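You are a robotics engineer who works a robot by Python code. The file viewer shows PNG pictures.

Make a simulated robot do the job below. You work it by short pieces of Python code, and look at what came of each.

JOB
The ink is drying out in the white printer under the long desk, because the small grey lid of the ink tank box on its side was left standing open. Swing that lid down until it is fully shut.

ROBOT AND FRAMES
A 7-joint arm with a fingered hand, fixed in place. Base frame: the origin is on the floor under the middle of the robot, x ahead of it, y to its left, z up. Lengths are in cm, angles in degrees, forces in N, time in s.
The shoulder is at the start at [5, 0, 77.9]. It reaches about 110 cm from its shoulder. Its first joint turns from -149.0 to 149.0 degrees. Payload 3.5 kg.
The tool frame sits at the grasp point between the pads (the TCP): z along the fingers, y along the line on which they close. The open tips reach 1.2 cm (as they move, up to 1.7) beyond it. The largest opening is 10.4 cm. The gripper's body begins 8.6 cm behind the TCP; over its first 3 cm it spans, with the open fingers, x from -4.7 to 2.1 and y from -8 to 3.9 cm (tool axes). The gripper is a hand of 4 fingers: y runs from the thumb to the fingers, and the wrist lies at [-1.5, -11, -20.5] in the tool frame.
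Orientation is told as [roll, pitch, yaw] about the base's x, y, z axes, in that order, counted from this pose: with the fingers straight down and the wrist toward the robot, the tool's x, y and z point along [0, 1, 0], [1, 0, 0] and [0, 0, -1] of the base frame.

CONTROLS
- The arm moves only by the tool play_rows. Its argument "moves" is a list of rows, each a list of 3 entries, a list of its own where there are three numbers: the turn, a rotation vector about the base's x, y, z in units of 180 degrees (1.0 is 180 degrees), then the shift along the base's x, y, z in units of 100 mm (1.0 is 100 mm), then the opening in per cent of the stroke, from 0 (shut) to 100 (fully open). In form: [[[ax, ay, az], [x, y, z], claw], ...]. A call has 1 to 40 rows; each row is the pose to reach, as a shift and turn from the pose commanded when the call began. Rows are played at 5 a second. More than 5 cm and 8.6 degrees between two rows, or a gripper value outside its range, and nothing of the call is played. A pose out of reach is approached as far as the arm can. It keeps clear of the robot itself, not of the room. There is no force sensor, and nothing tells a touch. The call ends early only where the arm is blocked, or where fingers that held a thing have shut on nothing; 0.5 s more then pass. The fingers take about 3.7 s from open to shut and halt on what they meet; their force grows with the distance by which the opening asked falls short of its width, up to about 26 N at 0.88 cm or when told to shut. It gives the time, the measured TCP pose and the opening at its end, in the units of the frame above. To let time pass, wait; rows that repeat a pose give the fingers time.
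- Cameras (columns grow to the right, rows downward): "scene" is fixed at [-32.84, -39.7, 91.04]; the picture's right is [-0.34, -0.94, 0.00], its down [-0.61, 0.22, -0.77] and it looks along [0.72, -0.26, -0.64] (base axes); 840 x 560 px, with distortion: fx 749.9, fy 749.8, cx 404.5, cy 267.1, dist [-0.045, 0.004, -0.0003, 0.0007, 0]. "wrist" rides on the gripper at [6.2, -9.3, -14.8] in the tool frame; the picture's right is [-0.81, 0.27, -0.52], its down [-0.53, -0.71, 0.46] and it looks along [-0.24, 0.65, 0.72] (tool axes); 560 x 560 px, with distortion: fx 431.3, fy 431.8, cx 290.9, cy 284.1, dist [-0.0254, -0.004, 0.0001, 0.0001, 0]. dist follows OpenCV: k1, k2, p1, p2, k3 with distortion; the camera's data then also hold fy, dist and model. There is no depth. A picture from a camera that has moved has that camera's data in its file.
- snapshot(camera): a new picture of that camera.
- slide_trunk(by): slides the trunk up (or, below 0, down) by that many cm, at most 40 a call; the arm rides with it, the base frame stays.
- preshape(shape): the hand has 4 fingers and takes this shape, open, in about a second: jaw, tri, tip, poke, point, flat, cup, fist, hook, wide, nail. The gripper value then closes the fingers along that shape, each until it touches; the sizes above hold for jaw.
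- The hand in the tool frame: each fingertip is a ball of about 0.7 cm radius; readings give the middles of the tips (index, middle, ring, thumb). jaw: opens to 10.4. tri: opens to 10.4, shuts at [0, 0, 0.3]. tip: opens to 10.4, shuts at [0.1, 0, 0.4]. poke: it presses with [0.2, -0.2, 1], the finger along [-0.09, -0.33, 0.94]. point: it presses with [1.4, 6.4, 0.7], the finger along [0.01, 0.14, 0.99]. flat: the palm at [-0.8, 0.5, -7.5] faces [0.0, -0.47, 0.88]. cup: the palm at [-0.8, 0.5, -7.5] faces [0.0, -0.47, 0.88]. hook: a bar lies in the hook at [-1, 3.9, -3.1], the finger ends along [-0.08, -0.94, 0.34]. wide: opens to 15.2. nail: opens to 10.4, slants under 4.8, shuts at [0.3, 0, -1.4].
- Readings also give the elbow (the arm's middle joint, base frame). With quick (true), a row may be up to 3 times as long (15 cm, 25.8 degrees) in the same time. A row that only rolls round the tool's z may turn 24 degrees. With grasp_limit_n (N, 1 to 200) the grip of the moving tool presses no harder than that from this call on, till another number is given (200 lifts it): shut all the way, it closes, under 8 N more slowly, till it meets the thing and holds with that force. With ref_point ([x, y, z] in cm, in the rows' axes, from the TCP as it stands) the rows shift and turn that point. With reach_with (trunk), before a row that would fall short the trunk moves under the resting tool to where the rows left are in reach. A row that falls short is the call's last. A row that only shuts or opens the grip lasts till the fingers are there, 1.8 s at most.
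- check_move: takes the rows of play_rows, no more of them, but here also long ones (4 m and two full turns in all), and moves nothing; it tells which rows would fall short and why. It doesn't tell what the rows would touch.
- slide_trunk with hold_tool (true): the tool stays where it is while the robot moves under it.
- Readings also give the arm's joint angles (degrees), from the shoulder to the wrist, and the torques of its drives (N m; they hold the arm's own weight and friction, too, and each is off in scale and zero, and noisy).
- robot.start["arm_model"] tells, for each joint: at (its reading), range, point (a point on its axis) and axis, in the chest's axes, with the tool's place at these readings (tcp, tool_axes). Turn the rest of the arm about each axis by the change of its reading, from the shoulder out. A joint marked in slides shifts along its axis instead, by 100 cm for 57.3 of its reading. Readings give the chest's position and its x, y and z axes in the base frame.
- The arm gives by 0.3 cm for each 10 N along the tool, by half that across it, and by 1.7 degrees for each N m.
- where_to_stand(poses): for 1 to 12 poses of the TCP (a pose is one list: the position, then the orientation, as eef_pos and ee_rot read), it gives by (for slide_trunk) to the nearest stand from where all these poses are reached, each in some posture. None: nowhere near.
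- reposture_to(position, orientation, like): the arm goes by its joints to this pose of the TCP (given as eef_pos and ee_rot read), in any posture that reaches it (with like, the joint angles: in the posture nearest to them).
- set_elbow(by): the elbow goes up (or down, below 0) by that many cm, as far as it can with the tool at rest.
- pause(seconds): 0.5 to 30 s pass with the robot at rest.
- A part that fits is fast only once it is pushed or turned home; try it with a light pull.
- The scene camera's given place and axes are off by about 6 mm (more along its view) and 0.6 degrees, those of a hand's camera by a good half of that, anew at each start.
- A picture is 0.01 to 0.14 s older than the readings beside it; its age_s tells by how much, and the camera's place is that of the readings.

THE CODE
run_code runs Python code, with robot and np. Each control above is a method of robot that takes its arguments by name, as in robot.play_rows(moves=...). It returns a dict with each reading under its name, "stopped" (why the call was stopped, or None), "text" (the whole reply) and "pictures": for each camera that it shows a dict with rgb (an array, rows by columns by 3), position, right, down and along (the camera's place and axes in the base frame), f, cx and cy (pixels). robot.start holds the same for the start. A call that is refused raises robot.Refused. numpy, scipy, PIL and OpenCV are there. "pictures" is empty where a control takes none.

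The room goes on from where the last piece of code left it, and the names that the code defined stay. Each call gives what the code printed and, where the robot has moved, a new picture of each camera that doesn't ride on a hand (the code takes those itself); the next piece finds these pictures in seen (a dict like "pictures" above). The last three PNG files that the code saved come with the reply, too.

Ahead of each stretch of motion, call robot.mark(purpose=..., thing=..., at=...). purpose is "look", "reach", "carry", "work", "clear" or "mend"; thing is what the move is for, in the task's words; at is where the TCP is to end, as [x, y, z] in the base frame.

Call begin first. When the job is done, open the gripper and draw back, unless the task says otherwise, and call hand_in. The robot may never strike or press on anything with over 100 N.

Request:
begin()

```text
The code runs in /workdir/runs/start0.
time_s: 0.0
eef_pos: [1.92, -61.61, 61.31]
ee_rot: [0.1, 0.0, 0.1]
finger_gap: 10.36
shape: jaw
fingertips: [[0.61, 5.76, 0.33], [-1.1, 5.87, 0.47], [-2.8, 5.96, -0.03], [-0.01, -5.88, 0.19]]
joint angles: [102.5, 93.6, 7.1, 7.1, 36.6, -100.4, -97.9]
joint torques: [1.49, 20.34, 2.07, -0.25, 1.17, -0.05, -0.24]
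elbow: [-7.18, -53.34, 81.14]
trunk travel left (down, up): [-26.4, 44.6]
chest position: [-0.15, -0.05, 77.88]
chest axes: [[1.0, 0.0, 0.0012], [0.0, 1.0, 0.0005], [-0.0012, -0.0005, 1.0]]
at 0 s; pictures: scene
```

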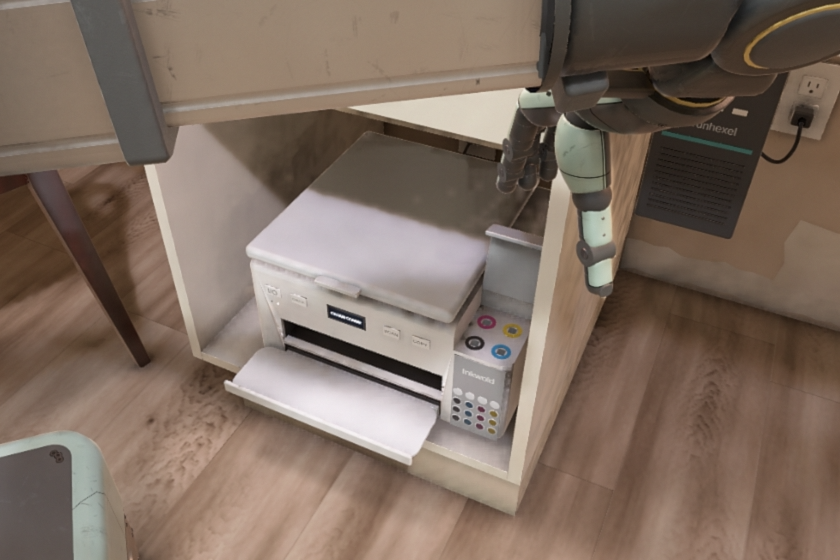

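```python
import json
s=robot.start
for k,v in s.items():
    if k not in('pictures',): print(k, v)
from PIL import Image
print({k:v for k,v in s['pictures']['scene'].items() if k!='rgb'})
w=robot.snapshot(camera='wrist')
print({k:v for k,v in w['pictures']['wrist'].items() if k!='rgb'})
Image.fromarray(w['pictures']['wrist']['rgb']).save('w0.png')
im=Image.fromarray(s['pictures']['scene']['rgb']); im.crop((400,170,640,480)).resize((960,1240),Image.LANCZOS).save('s0c.png')
```

```text
stopped None
text time_s: 0.0
eef_pos: [1.92, -61.61, 61.31]
ee_rot: [0.1, 0.0, 0.1]
finger_gap: 10.36
shape: jaw
fingertips: [[0.61, 5.76, 0.33], [-1.1, 5.87, 0.47], [-2.8, 5.96, -0.03], [-0.01, -5.88, 0.19]]
joint angles: [102.5, 93.6, 7.1, 7.1, 36.6, -100.4, -97.9]
joint torques: [1.49, 20.34, 2.07, -0.25, 1.17, -0.05, -0.24]
elbow: [-7.18, -53.34, 81.14]
trunk travel left (down, up): [-26.4, 44.6]
chest position: [-0.15, -0.05, 77.88]
chest axes: [[1.0, 0.0, 0.0012], [0.0, 1.0, 0.0005], [-0.0012, -0.0005, 1.0]]
time_s 0.0
eef_pos [1.92, -61.61, 61.31]
ee_rot [0.1, 0.0, 0.1]
finger_gap 10.36
shape jaw
fingertips [[0.61, 5.76, 0.33], [-1.1, 5.87, 0.47], [-2.8, 5.96, -0.03], [-0.01, -5.88, 0.19]]
joint angles [102.5, 93.6, 7.1, 7.1, 36.6, -100.4, -97.9]
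joint torques [1.49, 20.34, 2.07, -0.25, 1.17, -0.05, -0.24]
elbow [-7.18, -53.34, 81.14]
trunk travel left (down, up) [-26.4, 44.6]
chest position [-0.15, -0.05, 77.88]
chest axes [[1.0, 0.0, 0.0012], [0.0, 1.0, 0.0005], [-0.0012, -0.0005, 1.0]]
arm_model {'at': [102.55, 93.59, 7.07, 7.07, 36.65, -100.39, -97.93], 'range': [[-147.0, 147.0], [38.0, 138.0], [0.0, 14.0], [0.0, 14.0], [-164.0, 164.0], [-115.0, 115.0], [-172.0, 172.0]], 'point': [[5.08, 0.04, -12.94], [5.1, 0.04, 0.06], [-3.65, -39.26, 2.61], [-6.76, -53.23, 3.52], [-6.76, -53.23, 3.52], [-8.93, -62.98, 4.15], [-5.02, -62.98, -1.04]], 'axis': [[-0.0012, -0.0005, -1.0], [-0.9761, 0.2173, 0.0011], [-0.2168, -0.9742, 0.0633], [-0.2168, -0.9742, 0.0633], [-0.2168, -0.9742, 0.0633], [-0.792, 0.1376, -0.5948], [0.6005, -0.0004, -0.7997]], 'slides': [False, False, True, True, False, False, False], 'tcp': [2.08, -61.49, -16.39], 'tool_axes': [[0.0, 1.0, -0.0005], [1.0, 0.0, -0.0017], [-0.0017, -0.0005, -1.0]]}
{'position': array([-32.84, -39.7 ,  91.04]), 'right': array([-0.3355, -0.942 ,  0.    ]), 'down': array([-0.6054,  0.2157, -0.7661]), 'along': array([ 0.7217, -0.2571, -0.6427]), 'f': 749.9, 'cx': 404.5, 'cy': 267.1, 'fy': 749.8, 'dist': array([-0.045 ,  0.004 , -0.0003,  0.0007,  0.    ]), 'model': 'radial', 'age_s': 0.019}
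{'position': array([ -7.35, -55.31,  76.1 ]), 'right': array([ 0.2753, -0.8106,  0.5169]), 'down': array([-0.7136, -0.5326, -0.4551]), 'along': array([ 0.6442, -0.2435, -0.725 ]), 'f': 431.3, 'cx': 290.9, 'cy': 284.1, 'fy': 431.8, 'dist': array([-0.0254, -0.004 ,  0.0001,  0.0001,  0.    ]), 'model': 'radial', 'age_s': 0.031}
at 0 s; pictures: w0.png, s0c.png
```

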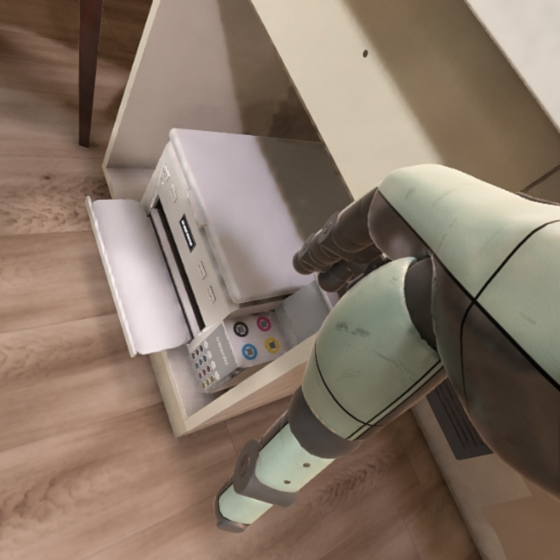

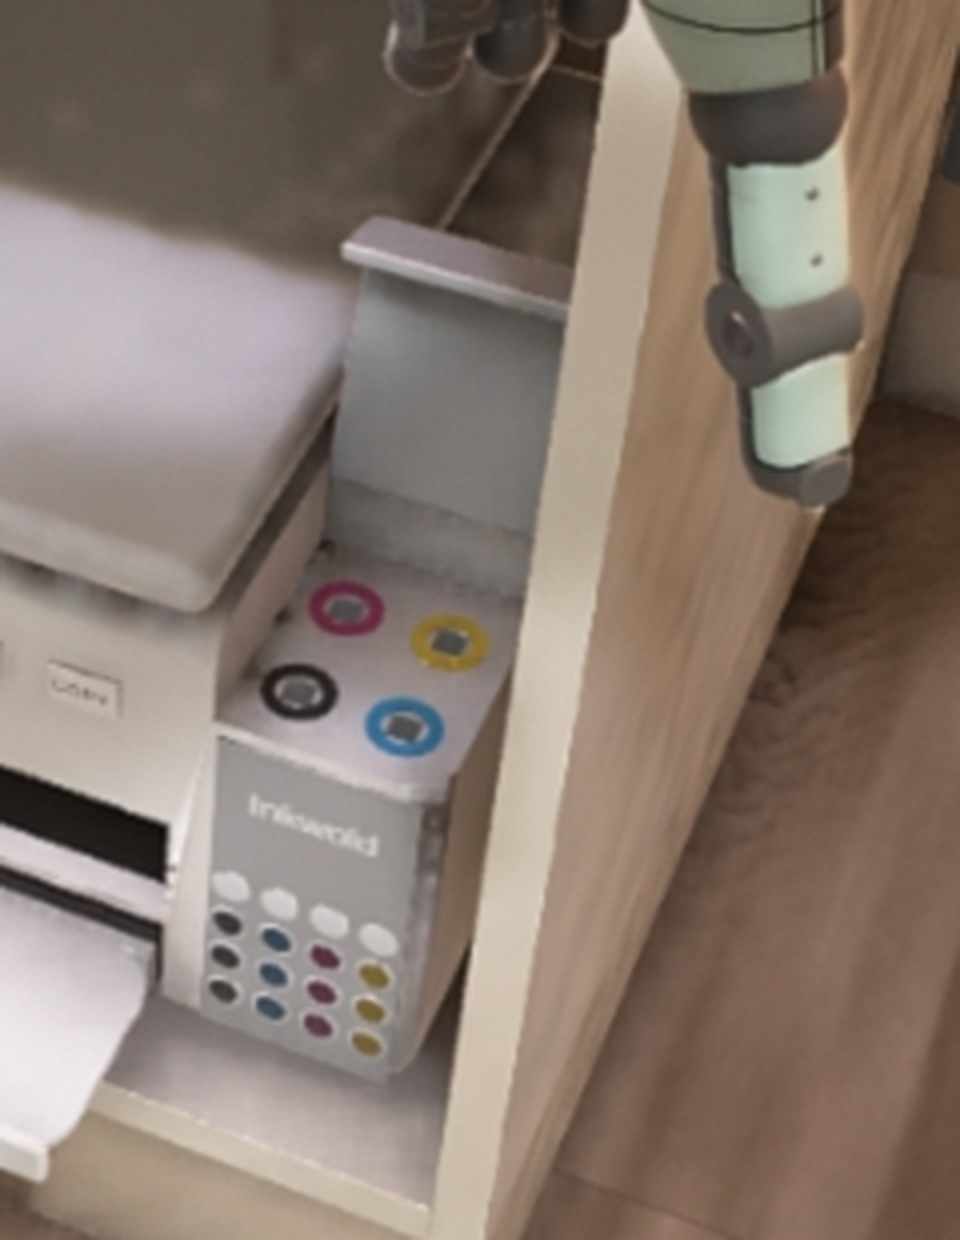

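```python
import cv2
S0=s['pictures']['scene']; W0=w['pictures']['wrist']
def ray(c,u,v):
    K=np.array([[c['f'],0,c['cx']],[0,c['fy'],c['cy']],[0,0,1]])
    p=cv2.undistortPoints(np.array([[[u,v]]],float),K,np.array(c['dist']))[0,0]
    d=p[0]*c['right']+p[1]*c['down']+c['along']
    return np.array(c['position']),d/np.linalg.norm(d)
def proj(c,P):
    P=np.atleast_2d(np.array(P,float))-c['position']
    Q=np.stack([P@c['right'],P@c['down'],P@c['along']],1)
    K=np.array([[c['f'],0,c['cx']],[0,c['fy'],c['cy']],[0,0,1]])
    return cv2.projectPoints(Q,np.zeros(3),np.zeros(3),K,np.array(c['dist']))[0][:,0]
def tri(*obs):
    A=np.zeros((3,3));b=np.zeros(3);R=[]
    for c,u,v in obs:
        o,d=ray(c,u,v);M=np.eye(3)-np.outer(d,d);A+=M;b+=M@o;R.append((o,M))
    P=np.linalg.solve(A,b)
    return P.round(2),[round(float(np.linalg.norm(M@(P-o))),2) for o,M in R]
def onz(c,u,v,z):
    o,d=ray(c,u,v);return (o+d*(z-o[2])/d[2]).round(2)
from PIL import ImageDraw
def crop(c,box,k,name,step=10):
    im=Image.fromarray(c['rgb']).crop(box).resize(((box[2]-box[0])*k,(box[3]-box[1])*k),Image.BICUBIC)
    d=ImageDraw.Draw(im)
    for u in range((box[0]//step+1)*step,box[2],step):
        x=(u-box[0]+.5)*k; d.line([(x,0),(x,8)],fill='red'); 
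        if u%(2*step)==0:d.text((x-8,10),str(u),fill='red')
    for v in range((box[1]//step+1)*step,box[3],step):
        y=(v-box[1]+.5)*k; d.line([(0,y),(8,y)],fill='red'); 
        if v%(2*step)==0:d.text((10,y-5),str(v),fill='red')
    im.save(name); return im
crop(W0,(160,250,360,450),5,'a.png')
crop(S0,(420,200,580,460),5,'b.png');
```

```text
at 0 s; pictures: a.png, b.png
```

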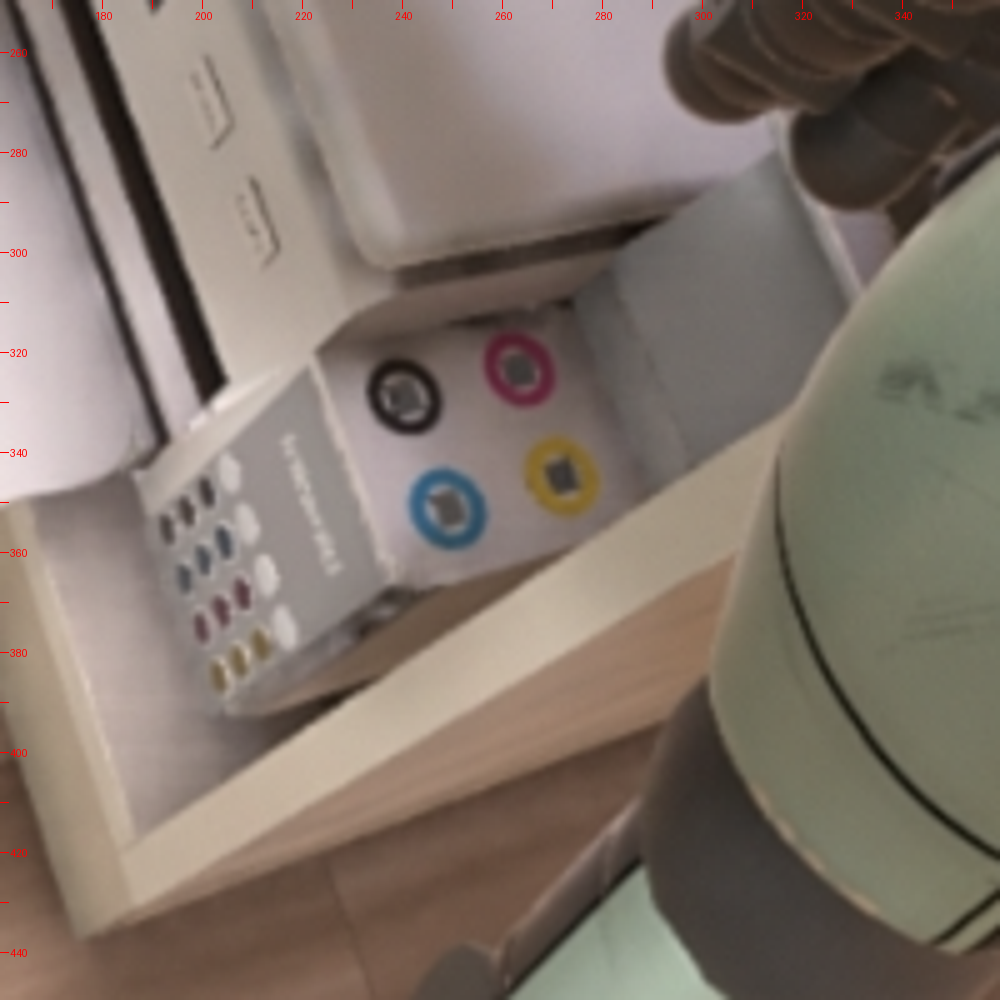

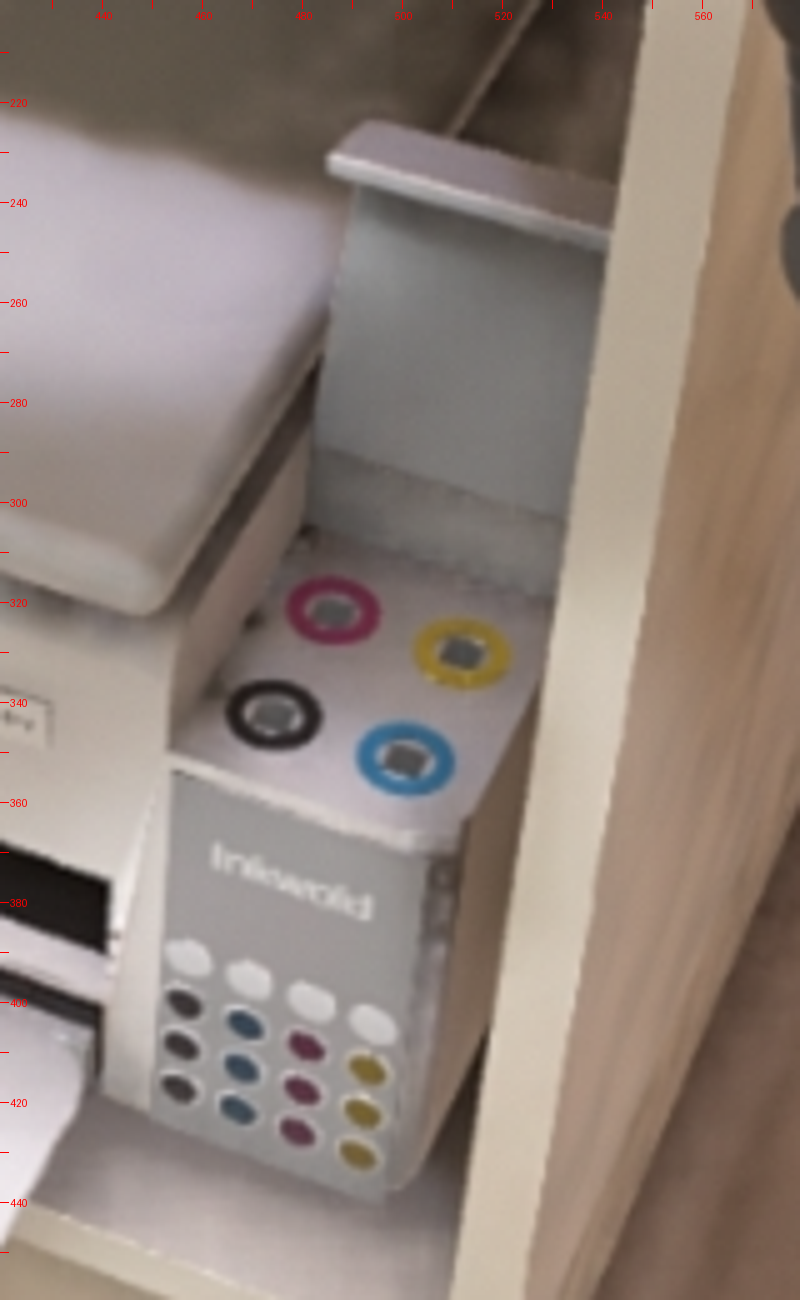

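```python
def A(x,y): return (W0,160+x/5-.5,250+y/5-.5)
def B(x,y): return (S0,420+x/5-.5,200+y/5-.5)
pts={'black':(A(404,397),B(273,714)),'mag':(A(519,370),B(333,610)),'cyan':(A(447,509),B(405,759)),'yel':(A(562,476),B(462,653)),
'boxFL':(A(314,355),B(170,757)),'boxBL':(A(574,300),B(308,523)),'hingeL':(A(610,268),B(316,447)),
'lipL':(A(772,115),B(328,160)),
'yellow dot low':(A(219,676),B(358,1155)),'black dot low':(A(166,528),B(178,1088)),
'floorcorner':((W0,177,437),(S0,514,515)),
'prFL':((W0,171,131),(S0,247,249)),'prFR':(A(385,268),B(150,612)),
'trayL':((W0,87,197),(S0,225,384)),'trayR':((W0,132,356),(S0,410,463)),
'leftpanel bottom':((W0,104,167),(S0,195,355)),
'chairleg':((W0,85,146),(S0,144,365)),
}
for k,v in pts.items(): print(k,tri(*v))
print(onz(S0,514,515,0),onz(W0,177,437,0),onz(S0,144,365,0),onz(W0,85,146,0))
crop(W0,(0,0,560,560),2,'a.png',20)
crop(S0,(0,0,840,560),2,'b.png',20);
```

```text
black (array([ 23.33, -67.68,  27.62]), [0.78, 0.78])
mag (array([ 25.86, -70.33,  27.86]), [0.81, 0.81])
cyan (array([ 21.58, -70.31,  26.79]), [0.8, 0.8])
yel (array([ 24.36, -73.09,  26.79]), [0.85, 0.85])
boxFL (array([ 23.12, -65.  ,  27.36]), [0.78, 0.78])
boxBL (array([ 28.79, -70.98,  28.04]), [0.81, 0.81])
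hingeL (array([ 27.41, -70.33,  31.9 ]), [0.78, 0.78])
lipL (array([ 25.11, -68.95,  42.54]), [0.69, 0.69])
yellow dot low (array([ 20.  , -69.37,  14.11]), [0.83, 0.83])
black dot low (array([ 22.84, -65.6 ,  15.17]), [0.81, 0.81])
floorcorner (array([ 16.32, -72.52,  -1.77]), [0.78, 0.78])
prFL (array([ 39.87, -45.39,  35.12]), [0.26, 0.26])
prFR (array([ 24.02, -64.82,  31.29]), [0.67, 0.67])
trayL (array([ 35.26, -39.17,  18.37]), [0.55, 0.55])
trayR (array([ 17.95, -57.81,  15.48]), [0.71, 0.71])
leftpanel bottom (array([ 46.95, -36.05,  13.07]), [0.44, 0.44])
chairleg (array([ 56.98, -27.67,   3.72]), [0.46, 0.46])
[ 14.95 -72.53   0.  ] [ 16.21 -71.5    0.  ] [ 60.16 -27.35   0.  ] [ 60.91 -25.96   0.  ]
at 0 s; pictures: a.png, b.png
```

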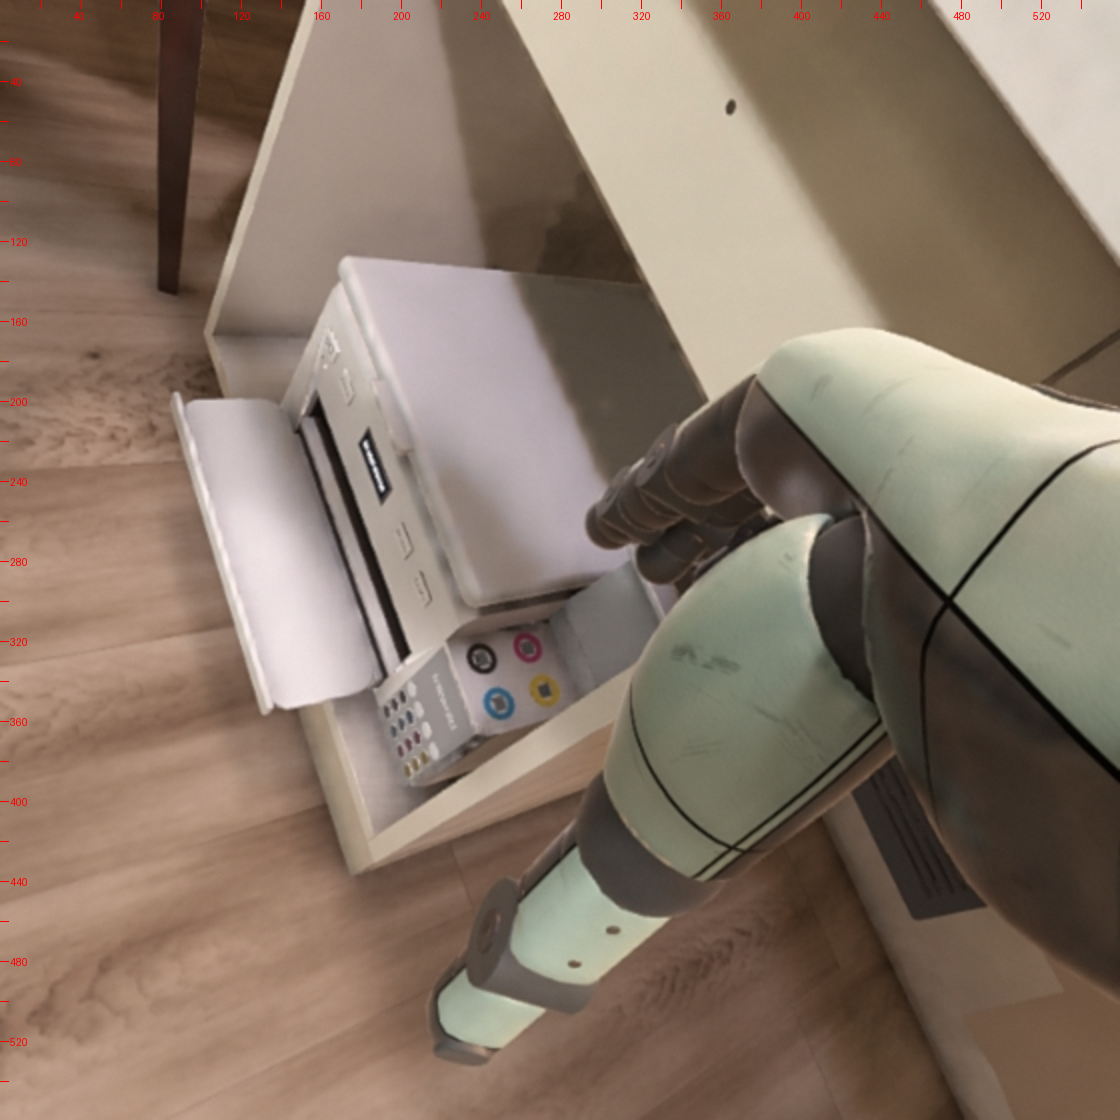

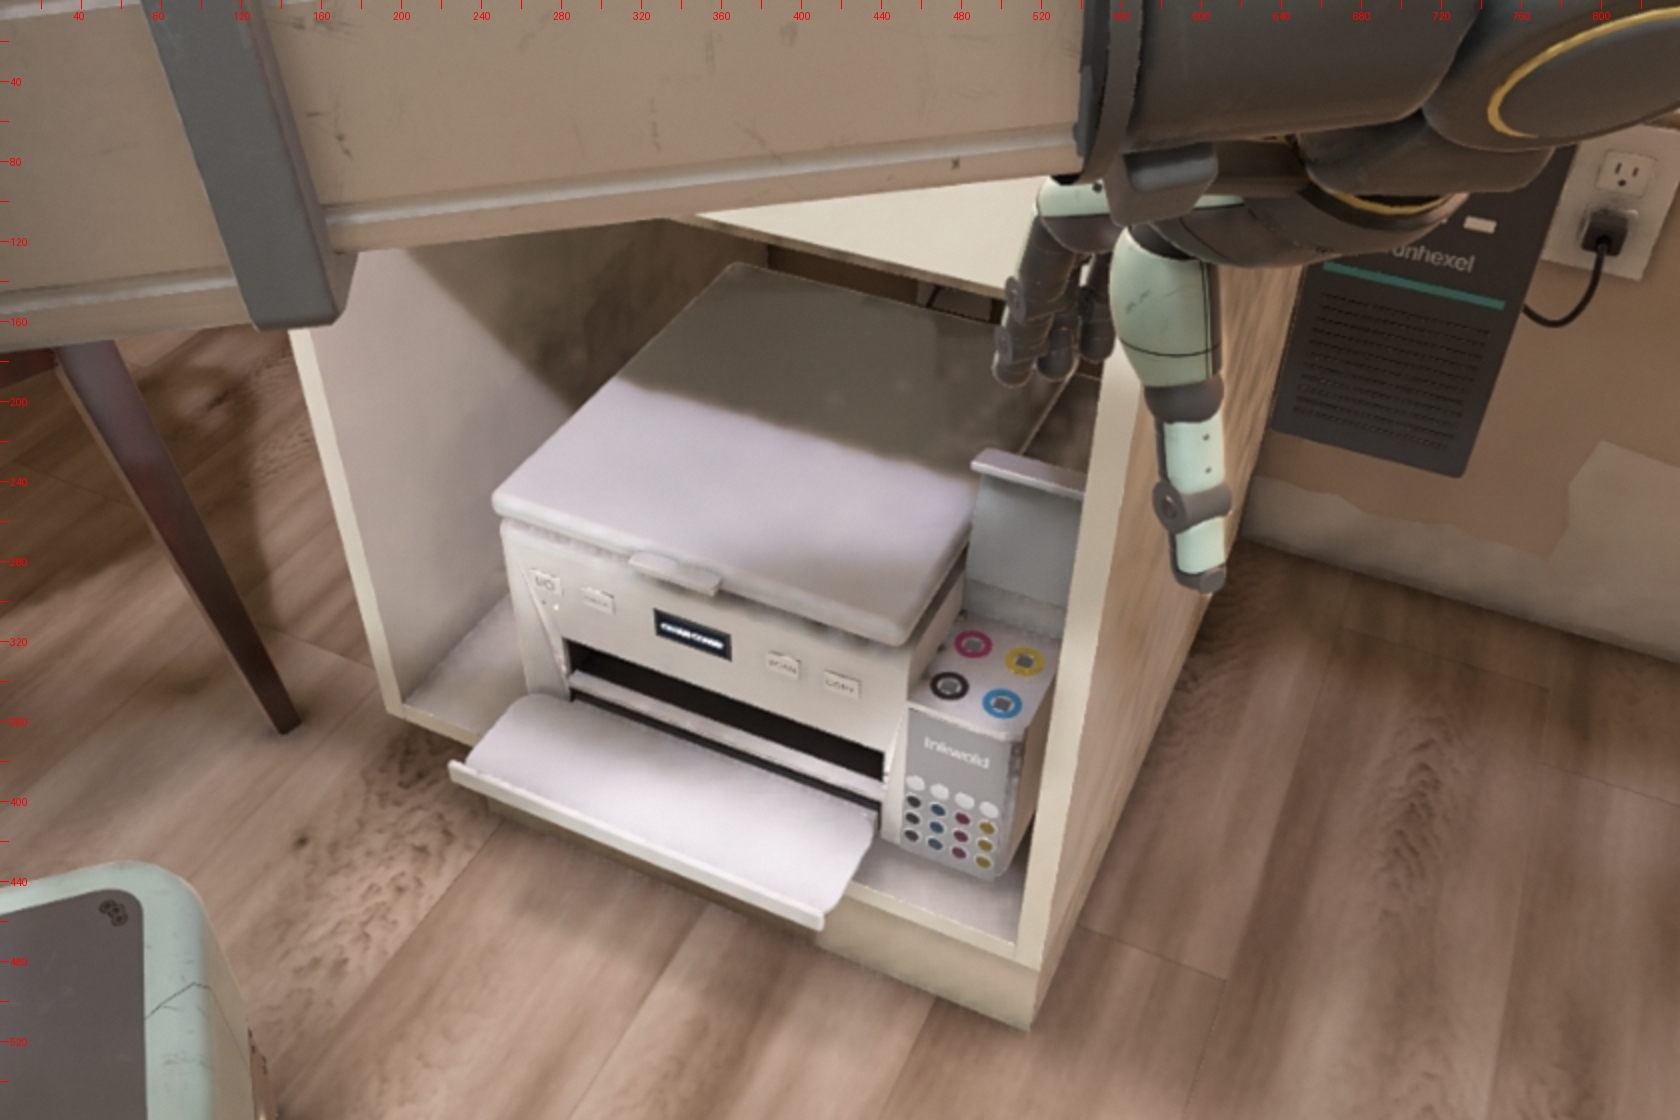

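```python
def plane(c,p,q):
    o,a=ray(c,*p);_,b=ray(c,*q);n=np.cross(a,b);n/=np.linalg.norm(n);return n,n@o
n1,d1=plane(S0,(348,107),(503,145)); 
for uv in [(251,0),(300,97),(352,198)]:
    o,d=ray(W0,*uv); print(o+d*(d1-n1@o)/(n1@d))
crop(S0,(300,70,680,310),4,'a.png',10)
crop(W0,(220,0,560,260),4,'b.png',10)
crop(S0,(130,200,550,540),3,'c.png',10);
```

```text
[ 30.25993622 -48.86863528  59.93285553]
[ 23.35880344 -56.22773649  59.61321591]
[ 18.11610842 -63.08574128  58.8062849 ]
at 0 s; pictures: a.png, b.png, c.png
```

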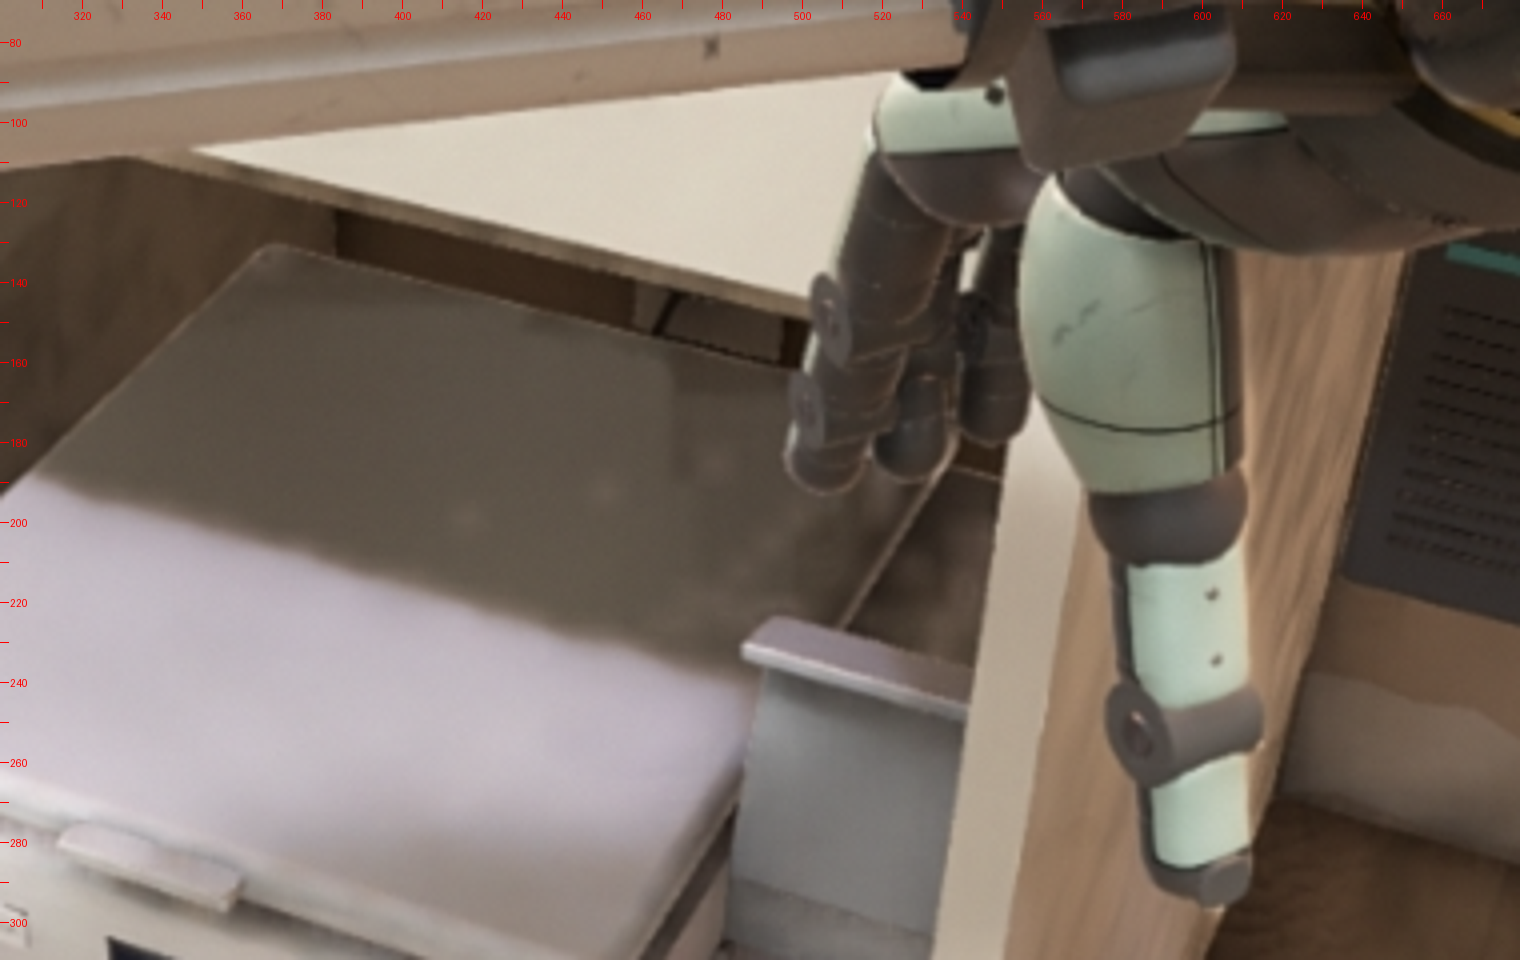

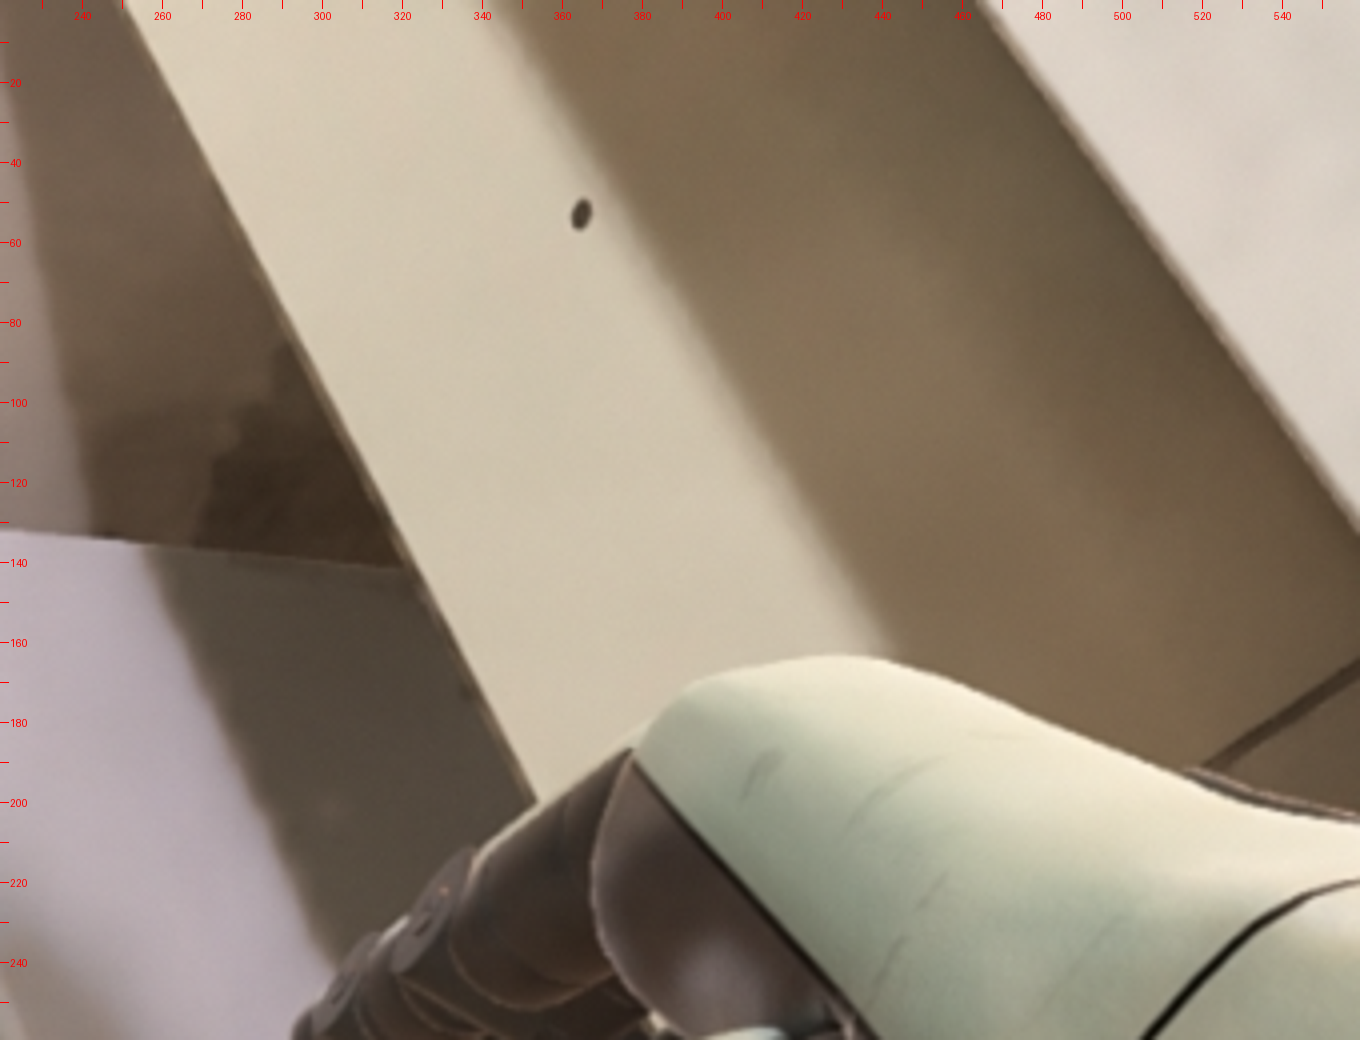

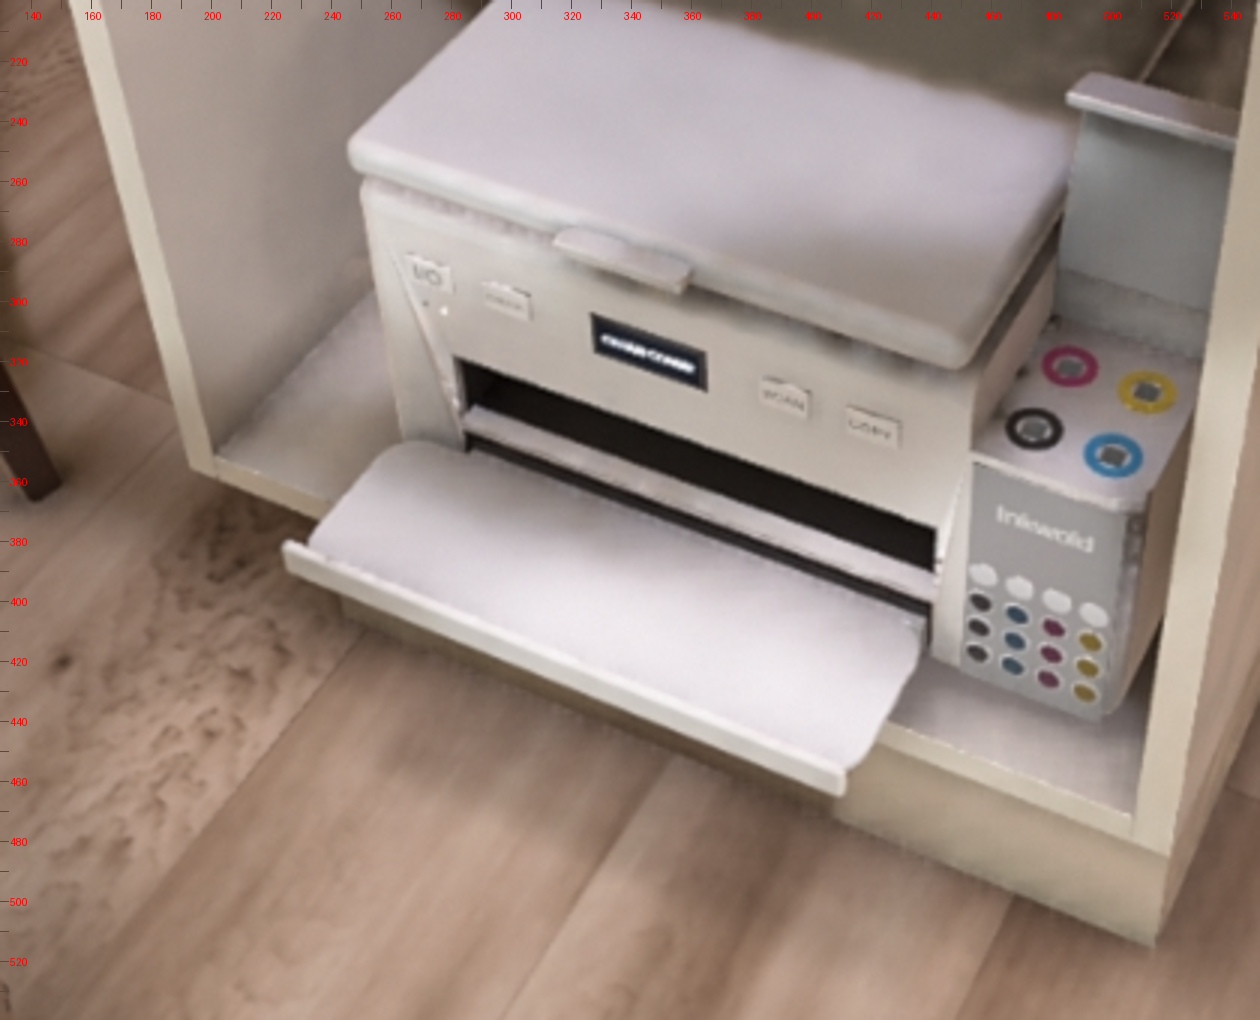

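```python
from scipy.spatial.transform import Rotation as Rot
R0=np.array([[0,1,0],[1,0,0],[0,0,-1]],float).T
def Rtool(rpy): return Rot.from_euler('xyz',rpy,degrees=True).as_matrix()@R0
def tips(r): return np.array(r['eef_pos'])+np.array(r['fingertips'])@Rtool(r['ee_rot']).T
T=tips(s); print(T); print(proj(S0,T)); print(proj(W0,T))
def over(c,box,k,name,P=None,rad=None,lines=None):
    im=crop(c,box,k,name); d=ImageDraw.Draw(im)
    f=lambda uv:((uv[0]-box[0]+.5)*k,(uv[1]-box[1]+.5)*k)
    if P is not None:
        for p in P:
            x,y=f(proj(c,p)[0]); r=3 if rad is None else rad*c['f']/((p-c['position'])@c['along'])*k
            d.ellipse([x-r,y-r,x+r,y+r],outline='lime')
    for a,b in (lines or []):
        pp=proj(c,np.linspace(a,b,12)); d.line([f(q) for q in pp],fill='lime')
    im.save(name)
over(S0,(480,140,640,310),6,'a.png',T,.7)
over(W0,(190,220,400,550),4,'b.png',T,.7)
crop(W0,(70,100,290,380),5,'c.png');
```

```text
[[  7.67892557 -60.98937281  60.98106515]
 [  7.79190949 -62.69893127  60.83808085]
 [  7.88487793 -64.39964167  61.33511303]
 [ -3.95997417 -61.62993089  61.11998284]]
[[494.0856624  182.61316913]
 [514.60584412 179.09773167]
 [535.62881584 168.46421604]
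 [584.07024891 278.6655648 ]]
[[309.03488496 268.04196098]
 [334.1594008  285.54673049]
 [365.41486224 297.17984516]
 [241.41056291 512.21222263]]
at 0 s; pictures: a.png, b.png, c.png
```

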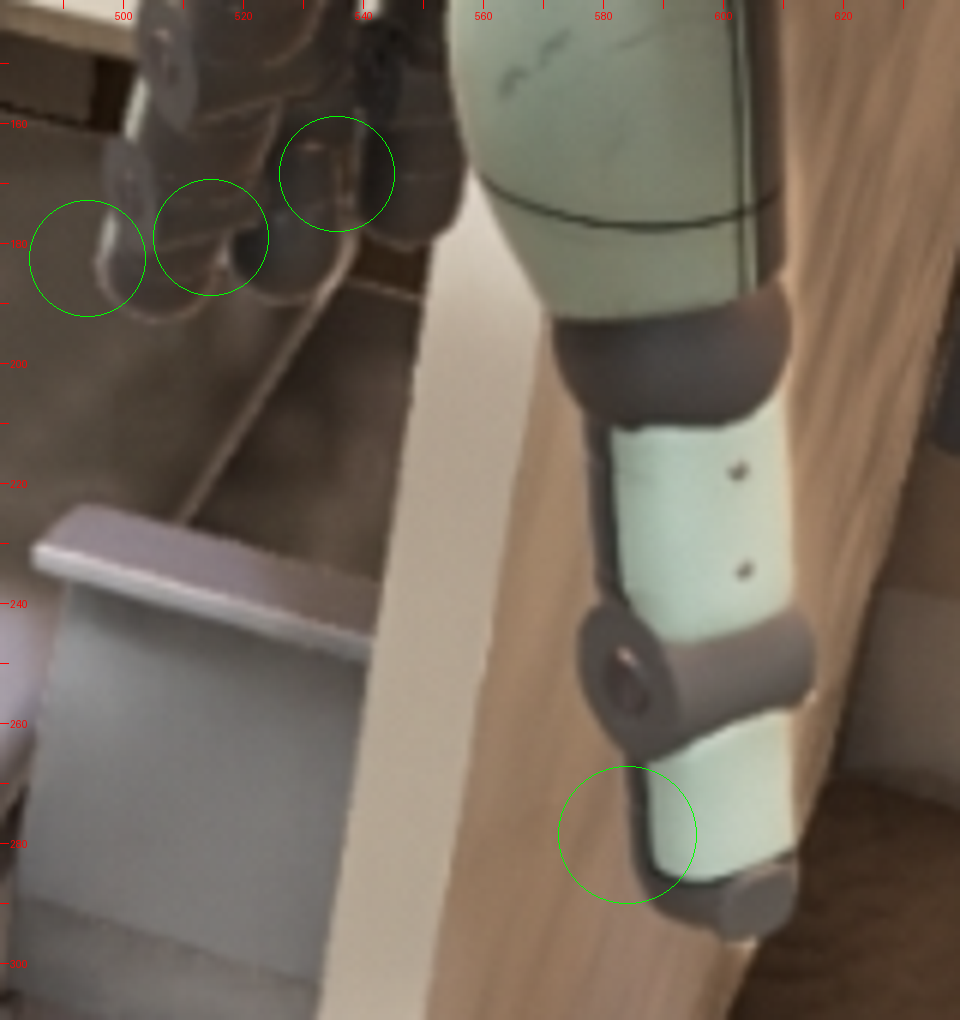

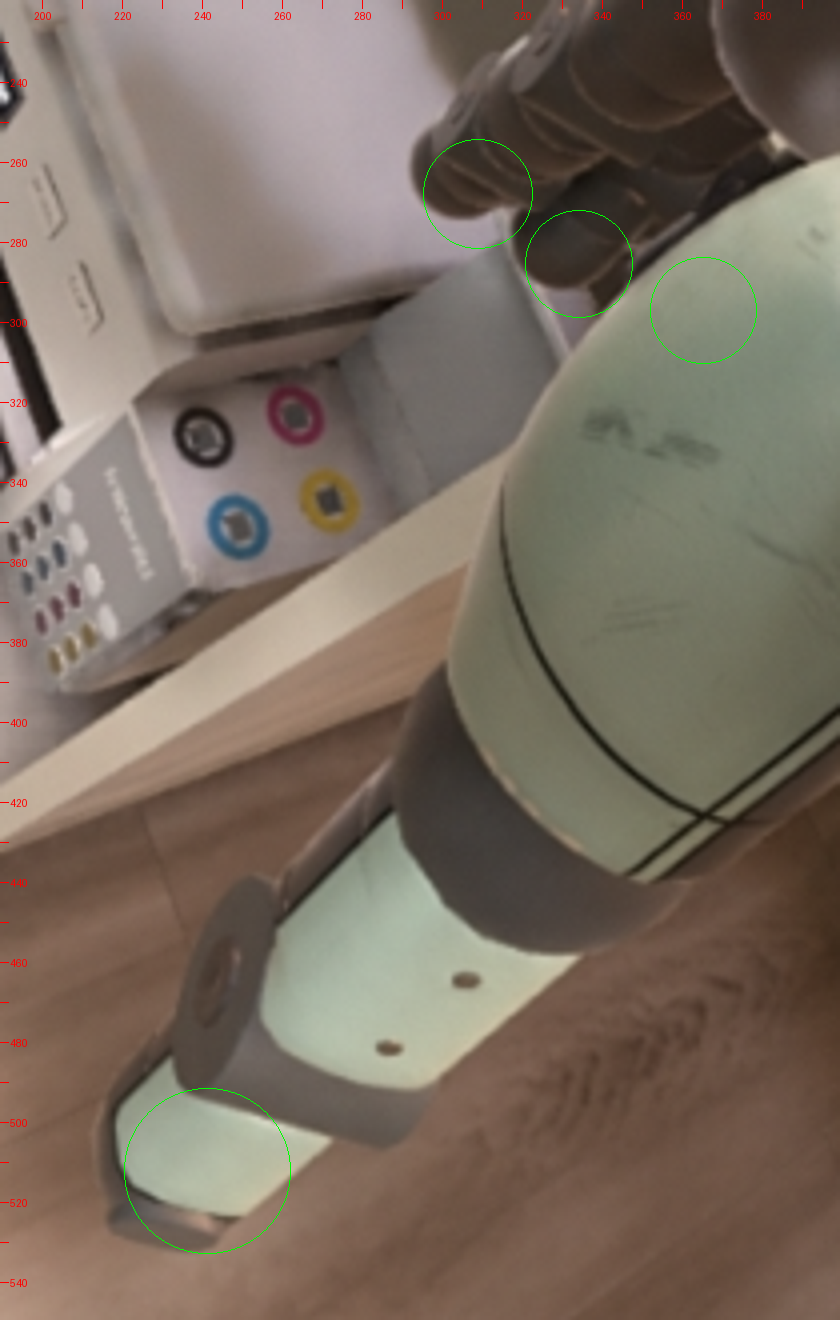

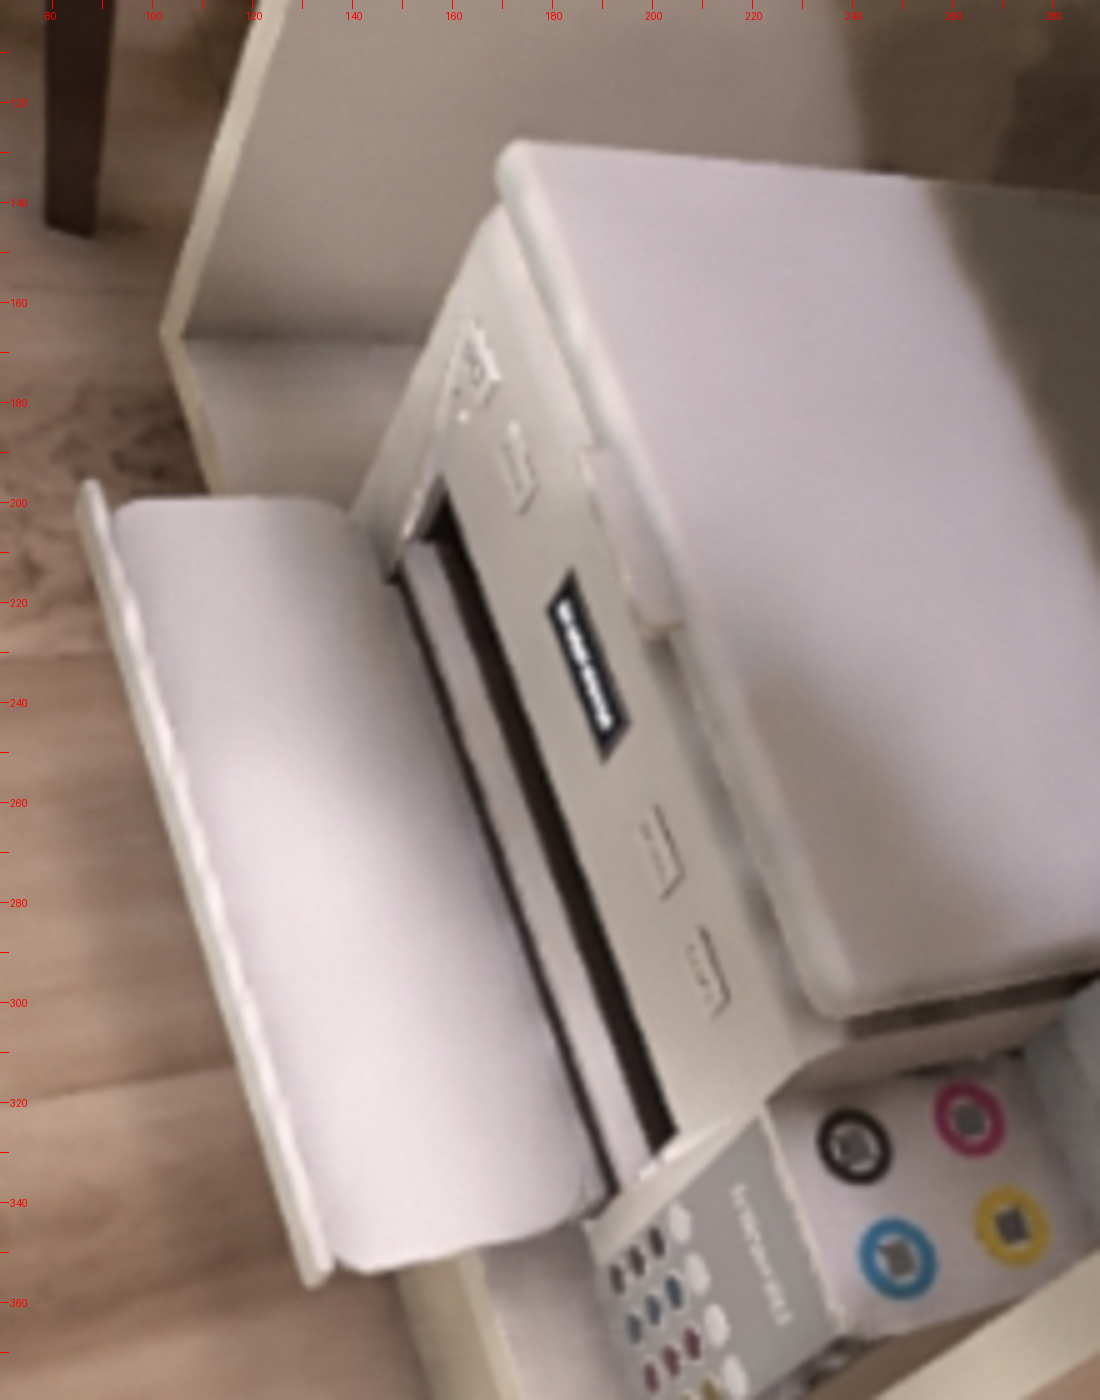

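```python
from scipy.optimize import least_squares
def mk(cam,x0,y0,k): return lambda x,y:(cam,x0+x/k-.5,y0+y/k-.5)
CAM={'S0':S0,'W0':W0}
A=mk('W0',160,250,5);B=mk('S0',420,200,5);C=mk('W0',70,100,5);D=mk('S0',130,200,3);E=mk('S0',300,70,4);F=mk('W0',220,0,4);G=mk('S0',0,0,2);H=mk('W0',0,0,2)
# (frame,(d,l,z) symbols, observations, sigma); None = free symbol
OB=[
('p',('c1','cl','cz'),[A(404,397),B(273,714)],.5),('p',('c2','cl','cz'),[A(519,370),B(333,610)],.5),
('p',('c1','cr','cz'),[A(447,509),B(405,759)],.5),('p',('c2','cr','cz'),[A(562,476),B(462,653)],.5),
('p',('bf','bl','bz'),[A(314,355),B(170,757)],1),('p',('bb','bl','bz'),[A(574,300),B(308,523)],1.5),
('p',('hd','hl','hz'),[A(610,268),B(316,447)],1.5),('p',('hd',None,'hz'),[A(686,465)],1.5),('p',('hd',None,'hz'),[B(562,519)],1.5),
('p',('lipd','lipl','lipz'),[B(328,160)],1),('p',('lipd','lipl','lipz'),[A(772,115)],3),('p',('lipd',None,'lipz'),[B(608,238)],1),('p',('lipd',None,'lipz'),[A(855,290)],1),
('p',('bf','y1','dz'),[A(219,676),B(358,1155)],.7),('p',('bf','y2','dz'),[A(166,528),B(178,1088)],.7),
('p',('bf','y1','dz2'),[A(260,644),B(368,1069)],.7),('p',('bf','y2','dz2'),[A(206,493),B(184,1003)],.7),
('p',('df','dl','dt'),[C(572,567),D(592,312)],.7),('p',('df','dr','dt'),[C(630,722),D(707,352)],.7),
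('p',('df','dl','db'),[C(546,607),D(593,351)],.7),('p',('df','dr','db'),[C(604,765),D(707,392)],.7),
('p',('df',None,None),[C(463,416),D(444,311)],.7),
('p',('tf','tl','tz'),[C(90,482),D(288,543)],1.2),('p',('tf','tr','tz'),[C(328,1275),D(845,775)],1.2),
('p',('pf','pl','pz'),[C(515,148),D(353,146)],2),('p',('pf','pr','pz'),[C(850,995),D(962,348)],2),
('p',(None,'pl','pz'),[F(400,568)],1),('p',(None,'pl','pz'),[E(262,252)],1),('p',(None,'pr','pz'),[E(940,475)],1),
('c',('f','nl','nz'),[C(183,338),D(214,457)],1),('c',('f','nr','nz'),[A(135,845),D(1133,818)],1),
('c',('f','nl',None),[G(308,332)],1),('c',('f','nl',None),[H(322,0)],1),
('c',('f','nr',None),[E(1008,440)],1),('c',('f','nr',None),[A(790,410)],1),
('c',('f','no',None),[E(1080,505)],1),('c',('f','no',None),[A(735,555)],1),('c',('f','no','nz2'),[D(1170,855),A(142,905)],1.5),
('c',('f2','no2',0.),[D(1155,948),A(82,938)],1.5),('c',(None,'no2',0.),[G(1240,540)],2),('c',(None,'no2',0.),[A(660,725)],2),
('c',('drd',None,'drz'),[E(192,149)],1),('c',('drd',None,'drz'),[E(808,303)],1),('c',('drd',None,'drz'),[F(128,0)],1),('c',('drd',None,'drz'),[F(538,798)],1),
]
KN=[(T[0],E(825,453),1.5),(T[1],E(912,445),1.5),(T[2],E(992,404),2),(T[3],('S0',597,283),3),(T[0],('W0',305.5,261),1.5),(T[1],('W0',330.5,278.5),1.5),(T[3],('W0',235,506),4)]
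def adj(c,p):
    Rm=np.stack([c['right'],c['down'],c['along']],1); R2=Rm@Rot.from_rotvec(np.radians(p[3:])).as_matrix()
    o=dict(c);o.update(position=c['position']+Rm@p[:3],right=R2[:,0],down=R2[:,1],along=R2[:,2]);return o
ORG=np.array([15.5,-72,0])
def Rz(a): return Rot.from_euler('z',a,degrees=True).as_matrix()
def solve(OB,KN,extra=lambda v:[]):
    names={};ob=[]
    for i,(fr,sy,o,sg) in enumerate(OB):
        sy=[f'_{i}_{j}' if q is None else q for j,q in enumerate(sy)]
        if len(o)>1: P=tri(*[(CAM[a],u,v) for a,u,v in o])[0]
        else:
            oo,d=ray(CAM[o[0][0]],*o[0][1:]);n=Rz(-40)[:,0];P=oo+d*((ORG-oo)@n+5)/(d@n)
        P=Rz(-40).T@(P-ORG)
        for q,val in zip(sy,P):
            if isinstance(q,str) and q not in names:names[q]=val
        ob.append((fr,sy,o,sg))
    keys=list(names);x0=np.r_[np.zeros(12),-40,-40,[names[k] for k in keys]]
    def res(x):
        cams={k:adj(c,x[:6] if k[0]=='S' else x[6:12]) for k,c in CAM.items()};v=dict(zip(keys,x[14:]))
        r=[x[:3]/[.45,.45,.7],x[3:6]/.45,x[6:9]/.28,x[9:12]/.3,[(x[12]-x[13])/3]]
        for fr,sy,o,sg in ob:
            P=ORG+Rz(x[12] if fr=='p' else x[13])@[v[q] if isinstance(q,str) else q for q in sy]
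            for a,u,vv in o:r.append((proj(cams[a],P)[0]-[u,vv])/sg)
        for P,(a,u,vv),sg in KN:r.append((proj(cams[a],P)[0]-[u,vv])/sg)
        r.append(extra(v))
        return np.concatenate(r)
    so=least_squares(res,x0,loss='soft_l1');x=so.x;sd=np.sqrt(np.diag(np.linalg.pinv(so.jac.T@so.jac)))
    print('rms',np.sqrt(np.mean(so.fun**2)).round(2),'max',abs(so.fun).max().round(1),x[:14].round(2))
    print({k:(round(float(a),2),round(float(b),2)) for k,a,b in zip(keys,x[14:],sd[14:]) if k[0]!='_'})
    return x,dict(zip(keys,x[14:]))
X,V=solve(OB,KN)
```

```text
rms 0.37 max 1.3 [-2.000e-01 -1.300e-01  4.900e-01 -4.000e-02 -5.600e-01 -4.400e-01
  1.700e-01  2.400e-01  9.000e-02 -2.600e-01  5.000e-02  8.000e-02
 -4.501e+01 -4.498e+01]
{'c1': (3.57, 0.52), 'cl': (9.3, 0.23), 'cz': (26.08, 0.71), 'c2': (7.53, 0.57), 'cr': (5.93, 0.2), 'bf': (1.37, 0.51), 'bl': (11.05, 0.28), 'bz': (25.93, 0.74), 'bb': (10.4, 0.68), 'hd': (8.76, 1.13), 'hl': (10.48, 0.44), 'hz': (30.1, 1.21), 'lipd': (8.94, 1.07), 'lipl': (10.9, 0.41), 'lipz': (38.59, 0.95), 'y1': (5.33, 0.21), 'dz': (13.92, 0.9), 'y2': (10.25, 0.26), 'dz2': (17.3, 0.85), 'df': (1.4, 0.54), 'dl': (28.51, 0.52), 'dt': (26.38, 0.76), 'dr': (23.01, 0.44), 'db': (24.1, 0.79), 'tf': (-7.74, 0.5), 'tl': (39.56, 0.76), 'tz': (15.46, 1.03), 'tr': (12.12, 0.34), 'pf': (2.0, 0.93), 'pl': (40.65, 1.13), 'pz': (30.82, 1.17), 'pr': (11.71, 0.52), 'f': (-1.33, 0.52), 'nl': (49.71, 0.88), 'nz': (10.4, 1.07), 'nr': (1.78, 0.16), 'no': (-0.01, 0.15), 'nz2': (9.17, 1.09), 'f2': (-0.06, 0.32), 'no2': (0.21, 0.23), 'drd': (-1.56, 1.31), 'drz': (56.79, 0.9)}
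at 0 s; pictures: none, as the robot has not moved
```

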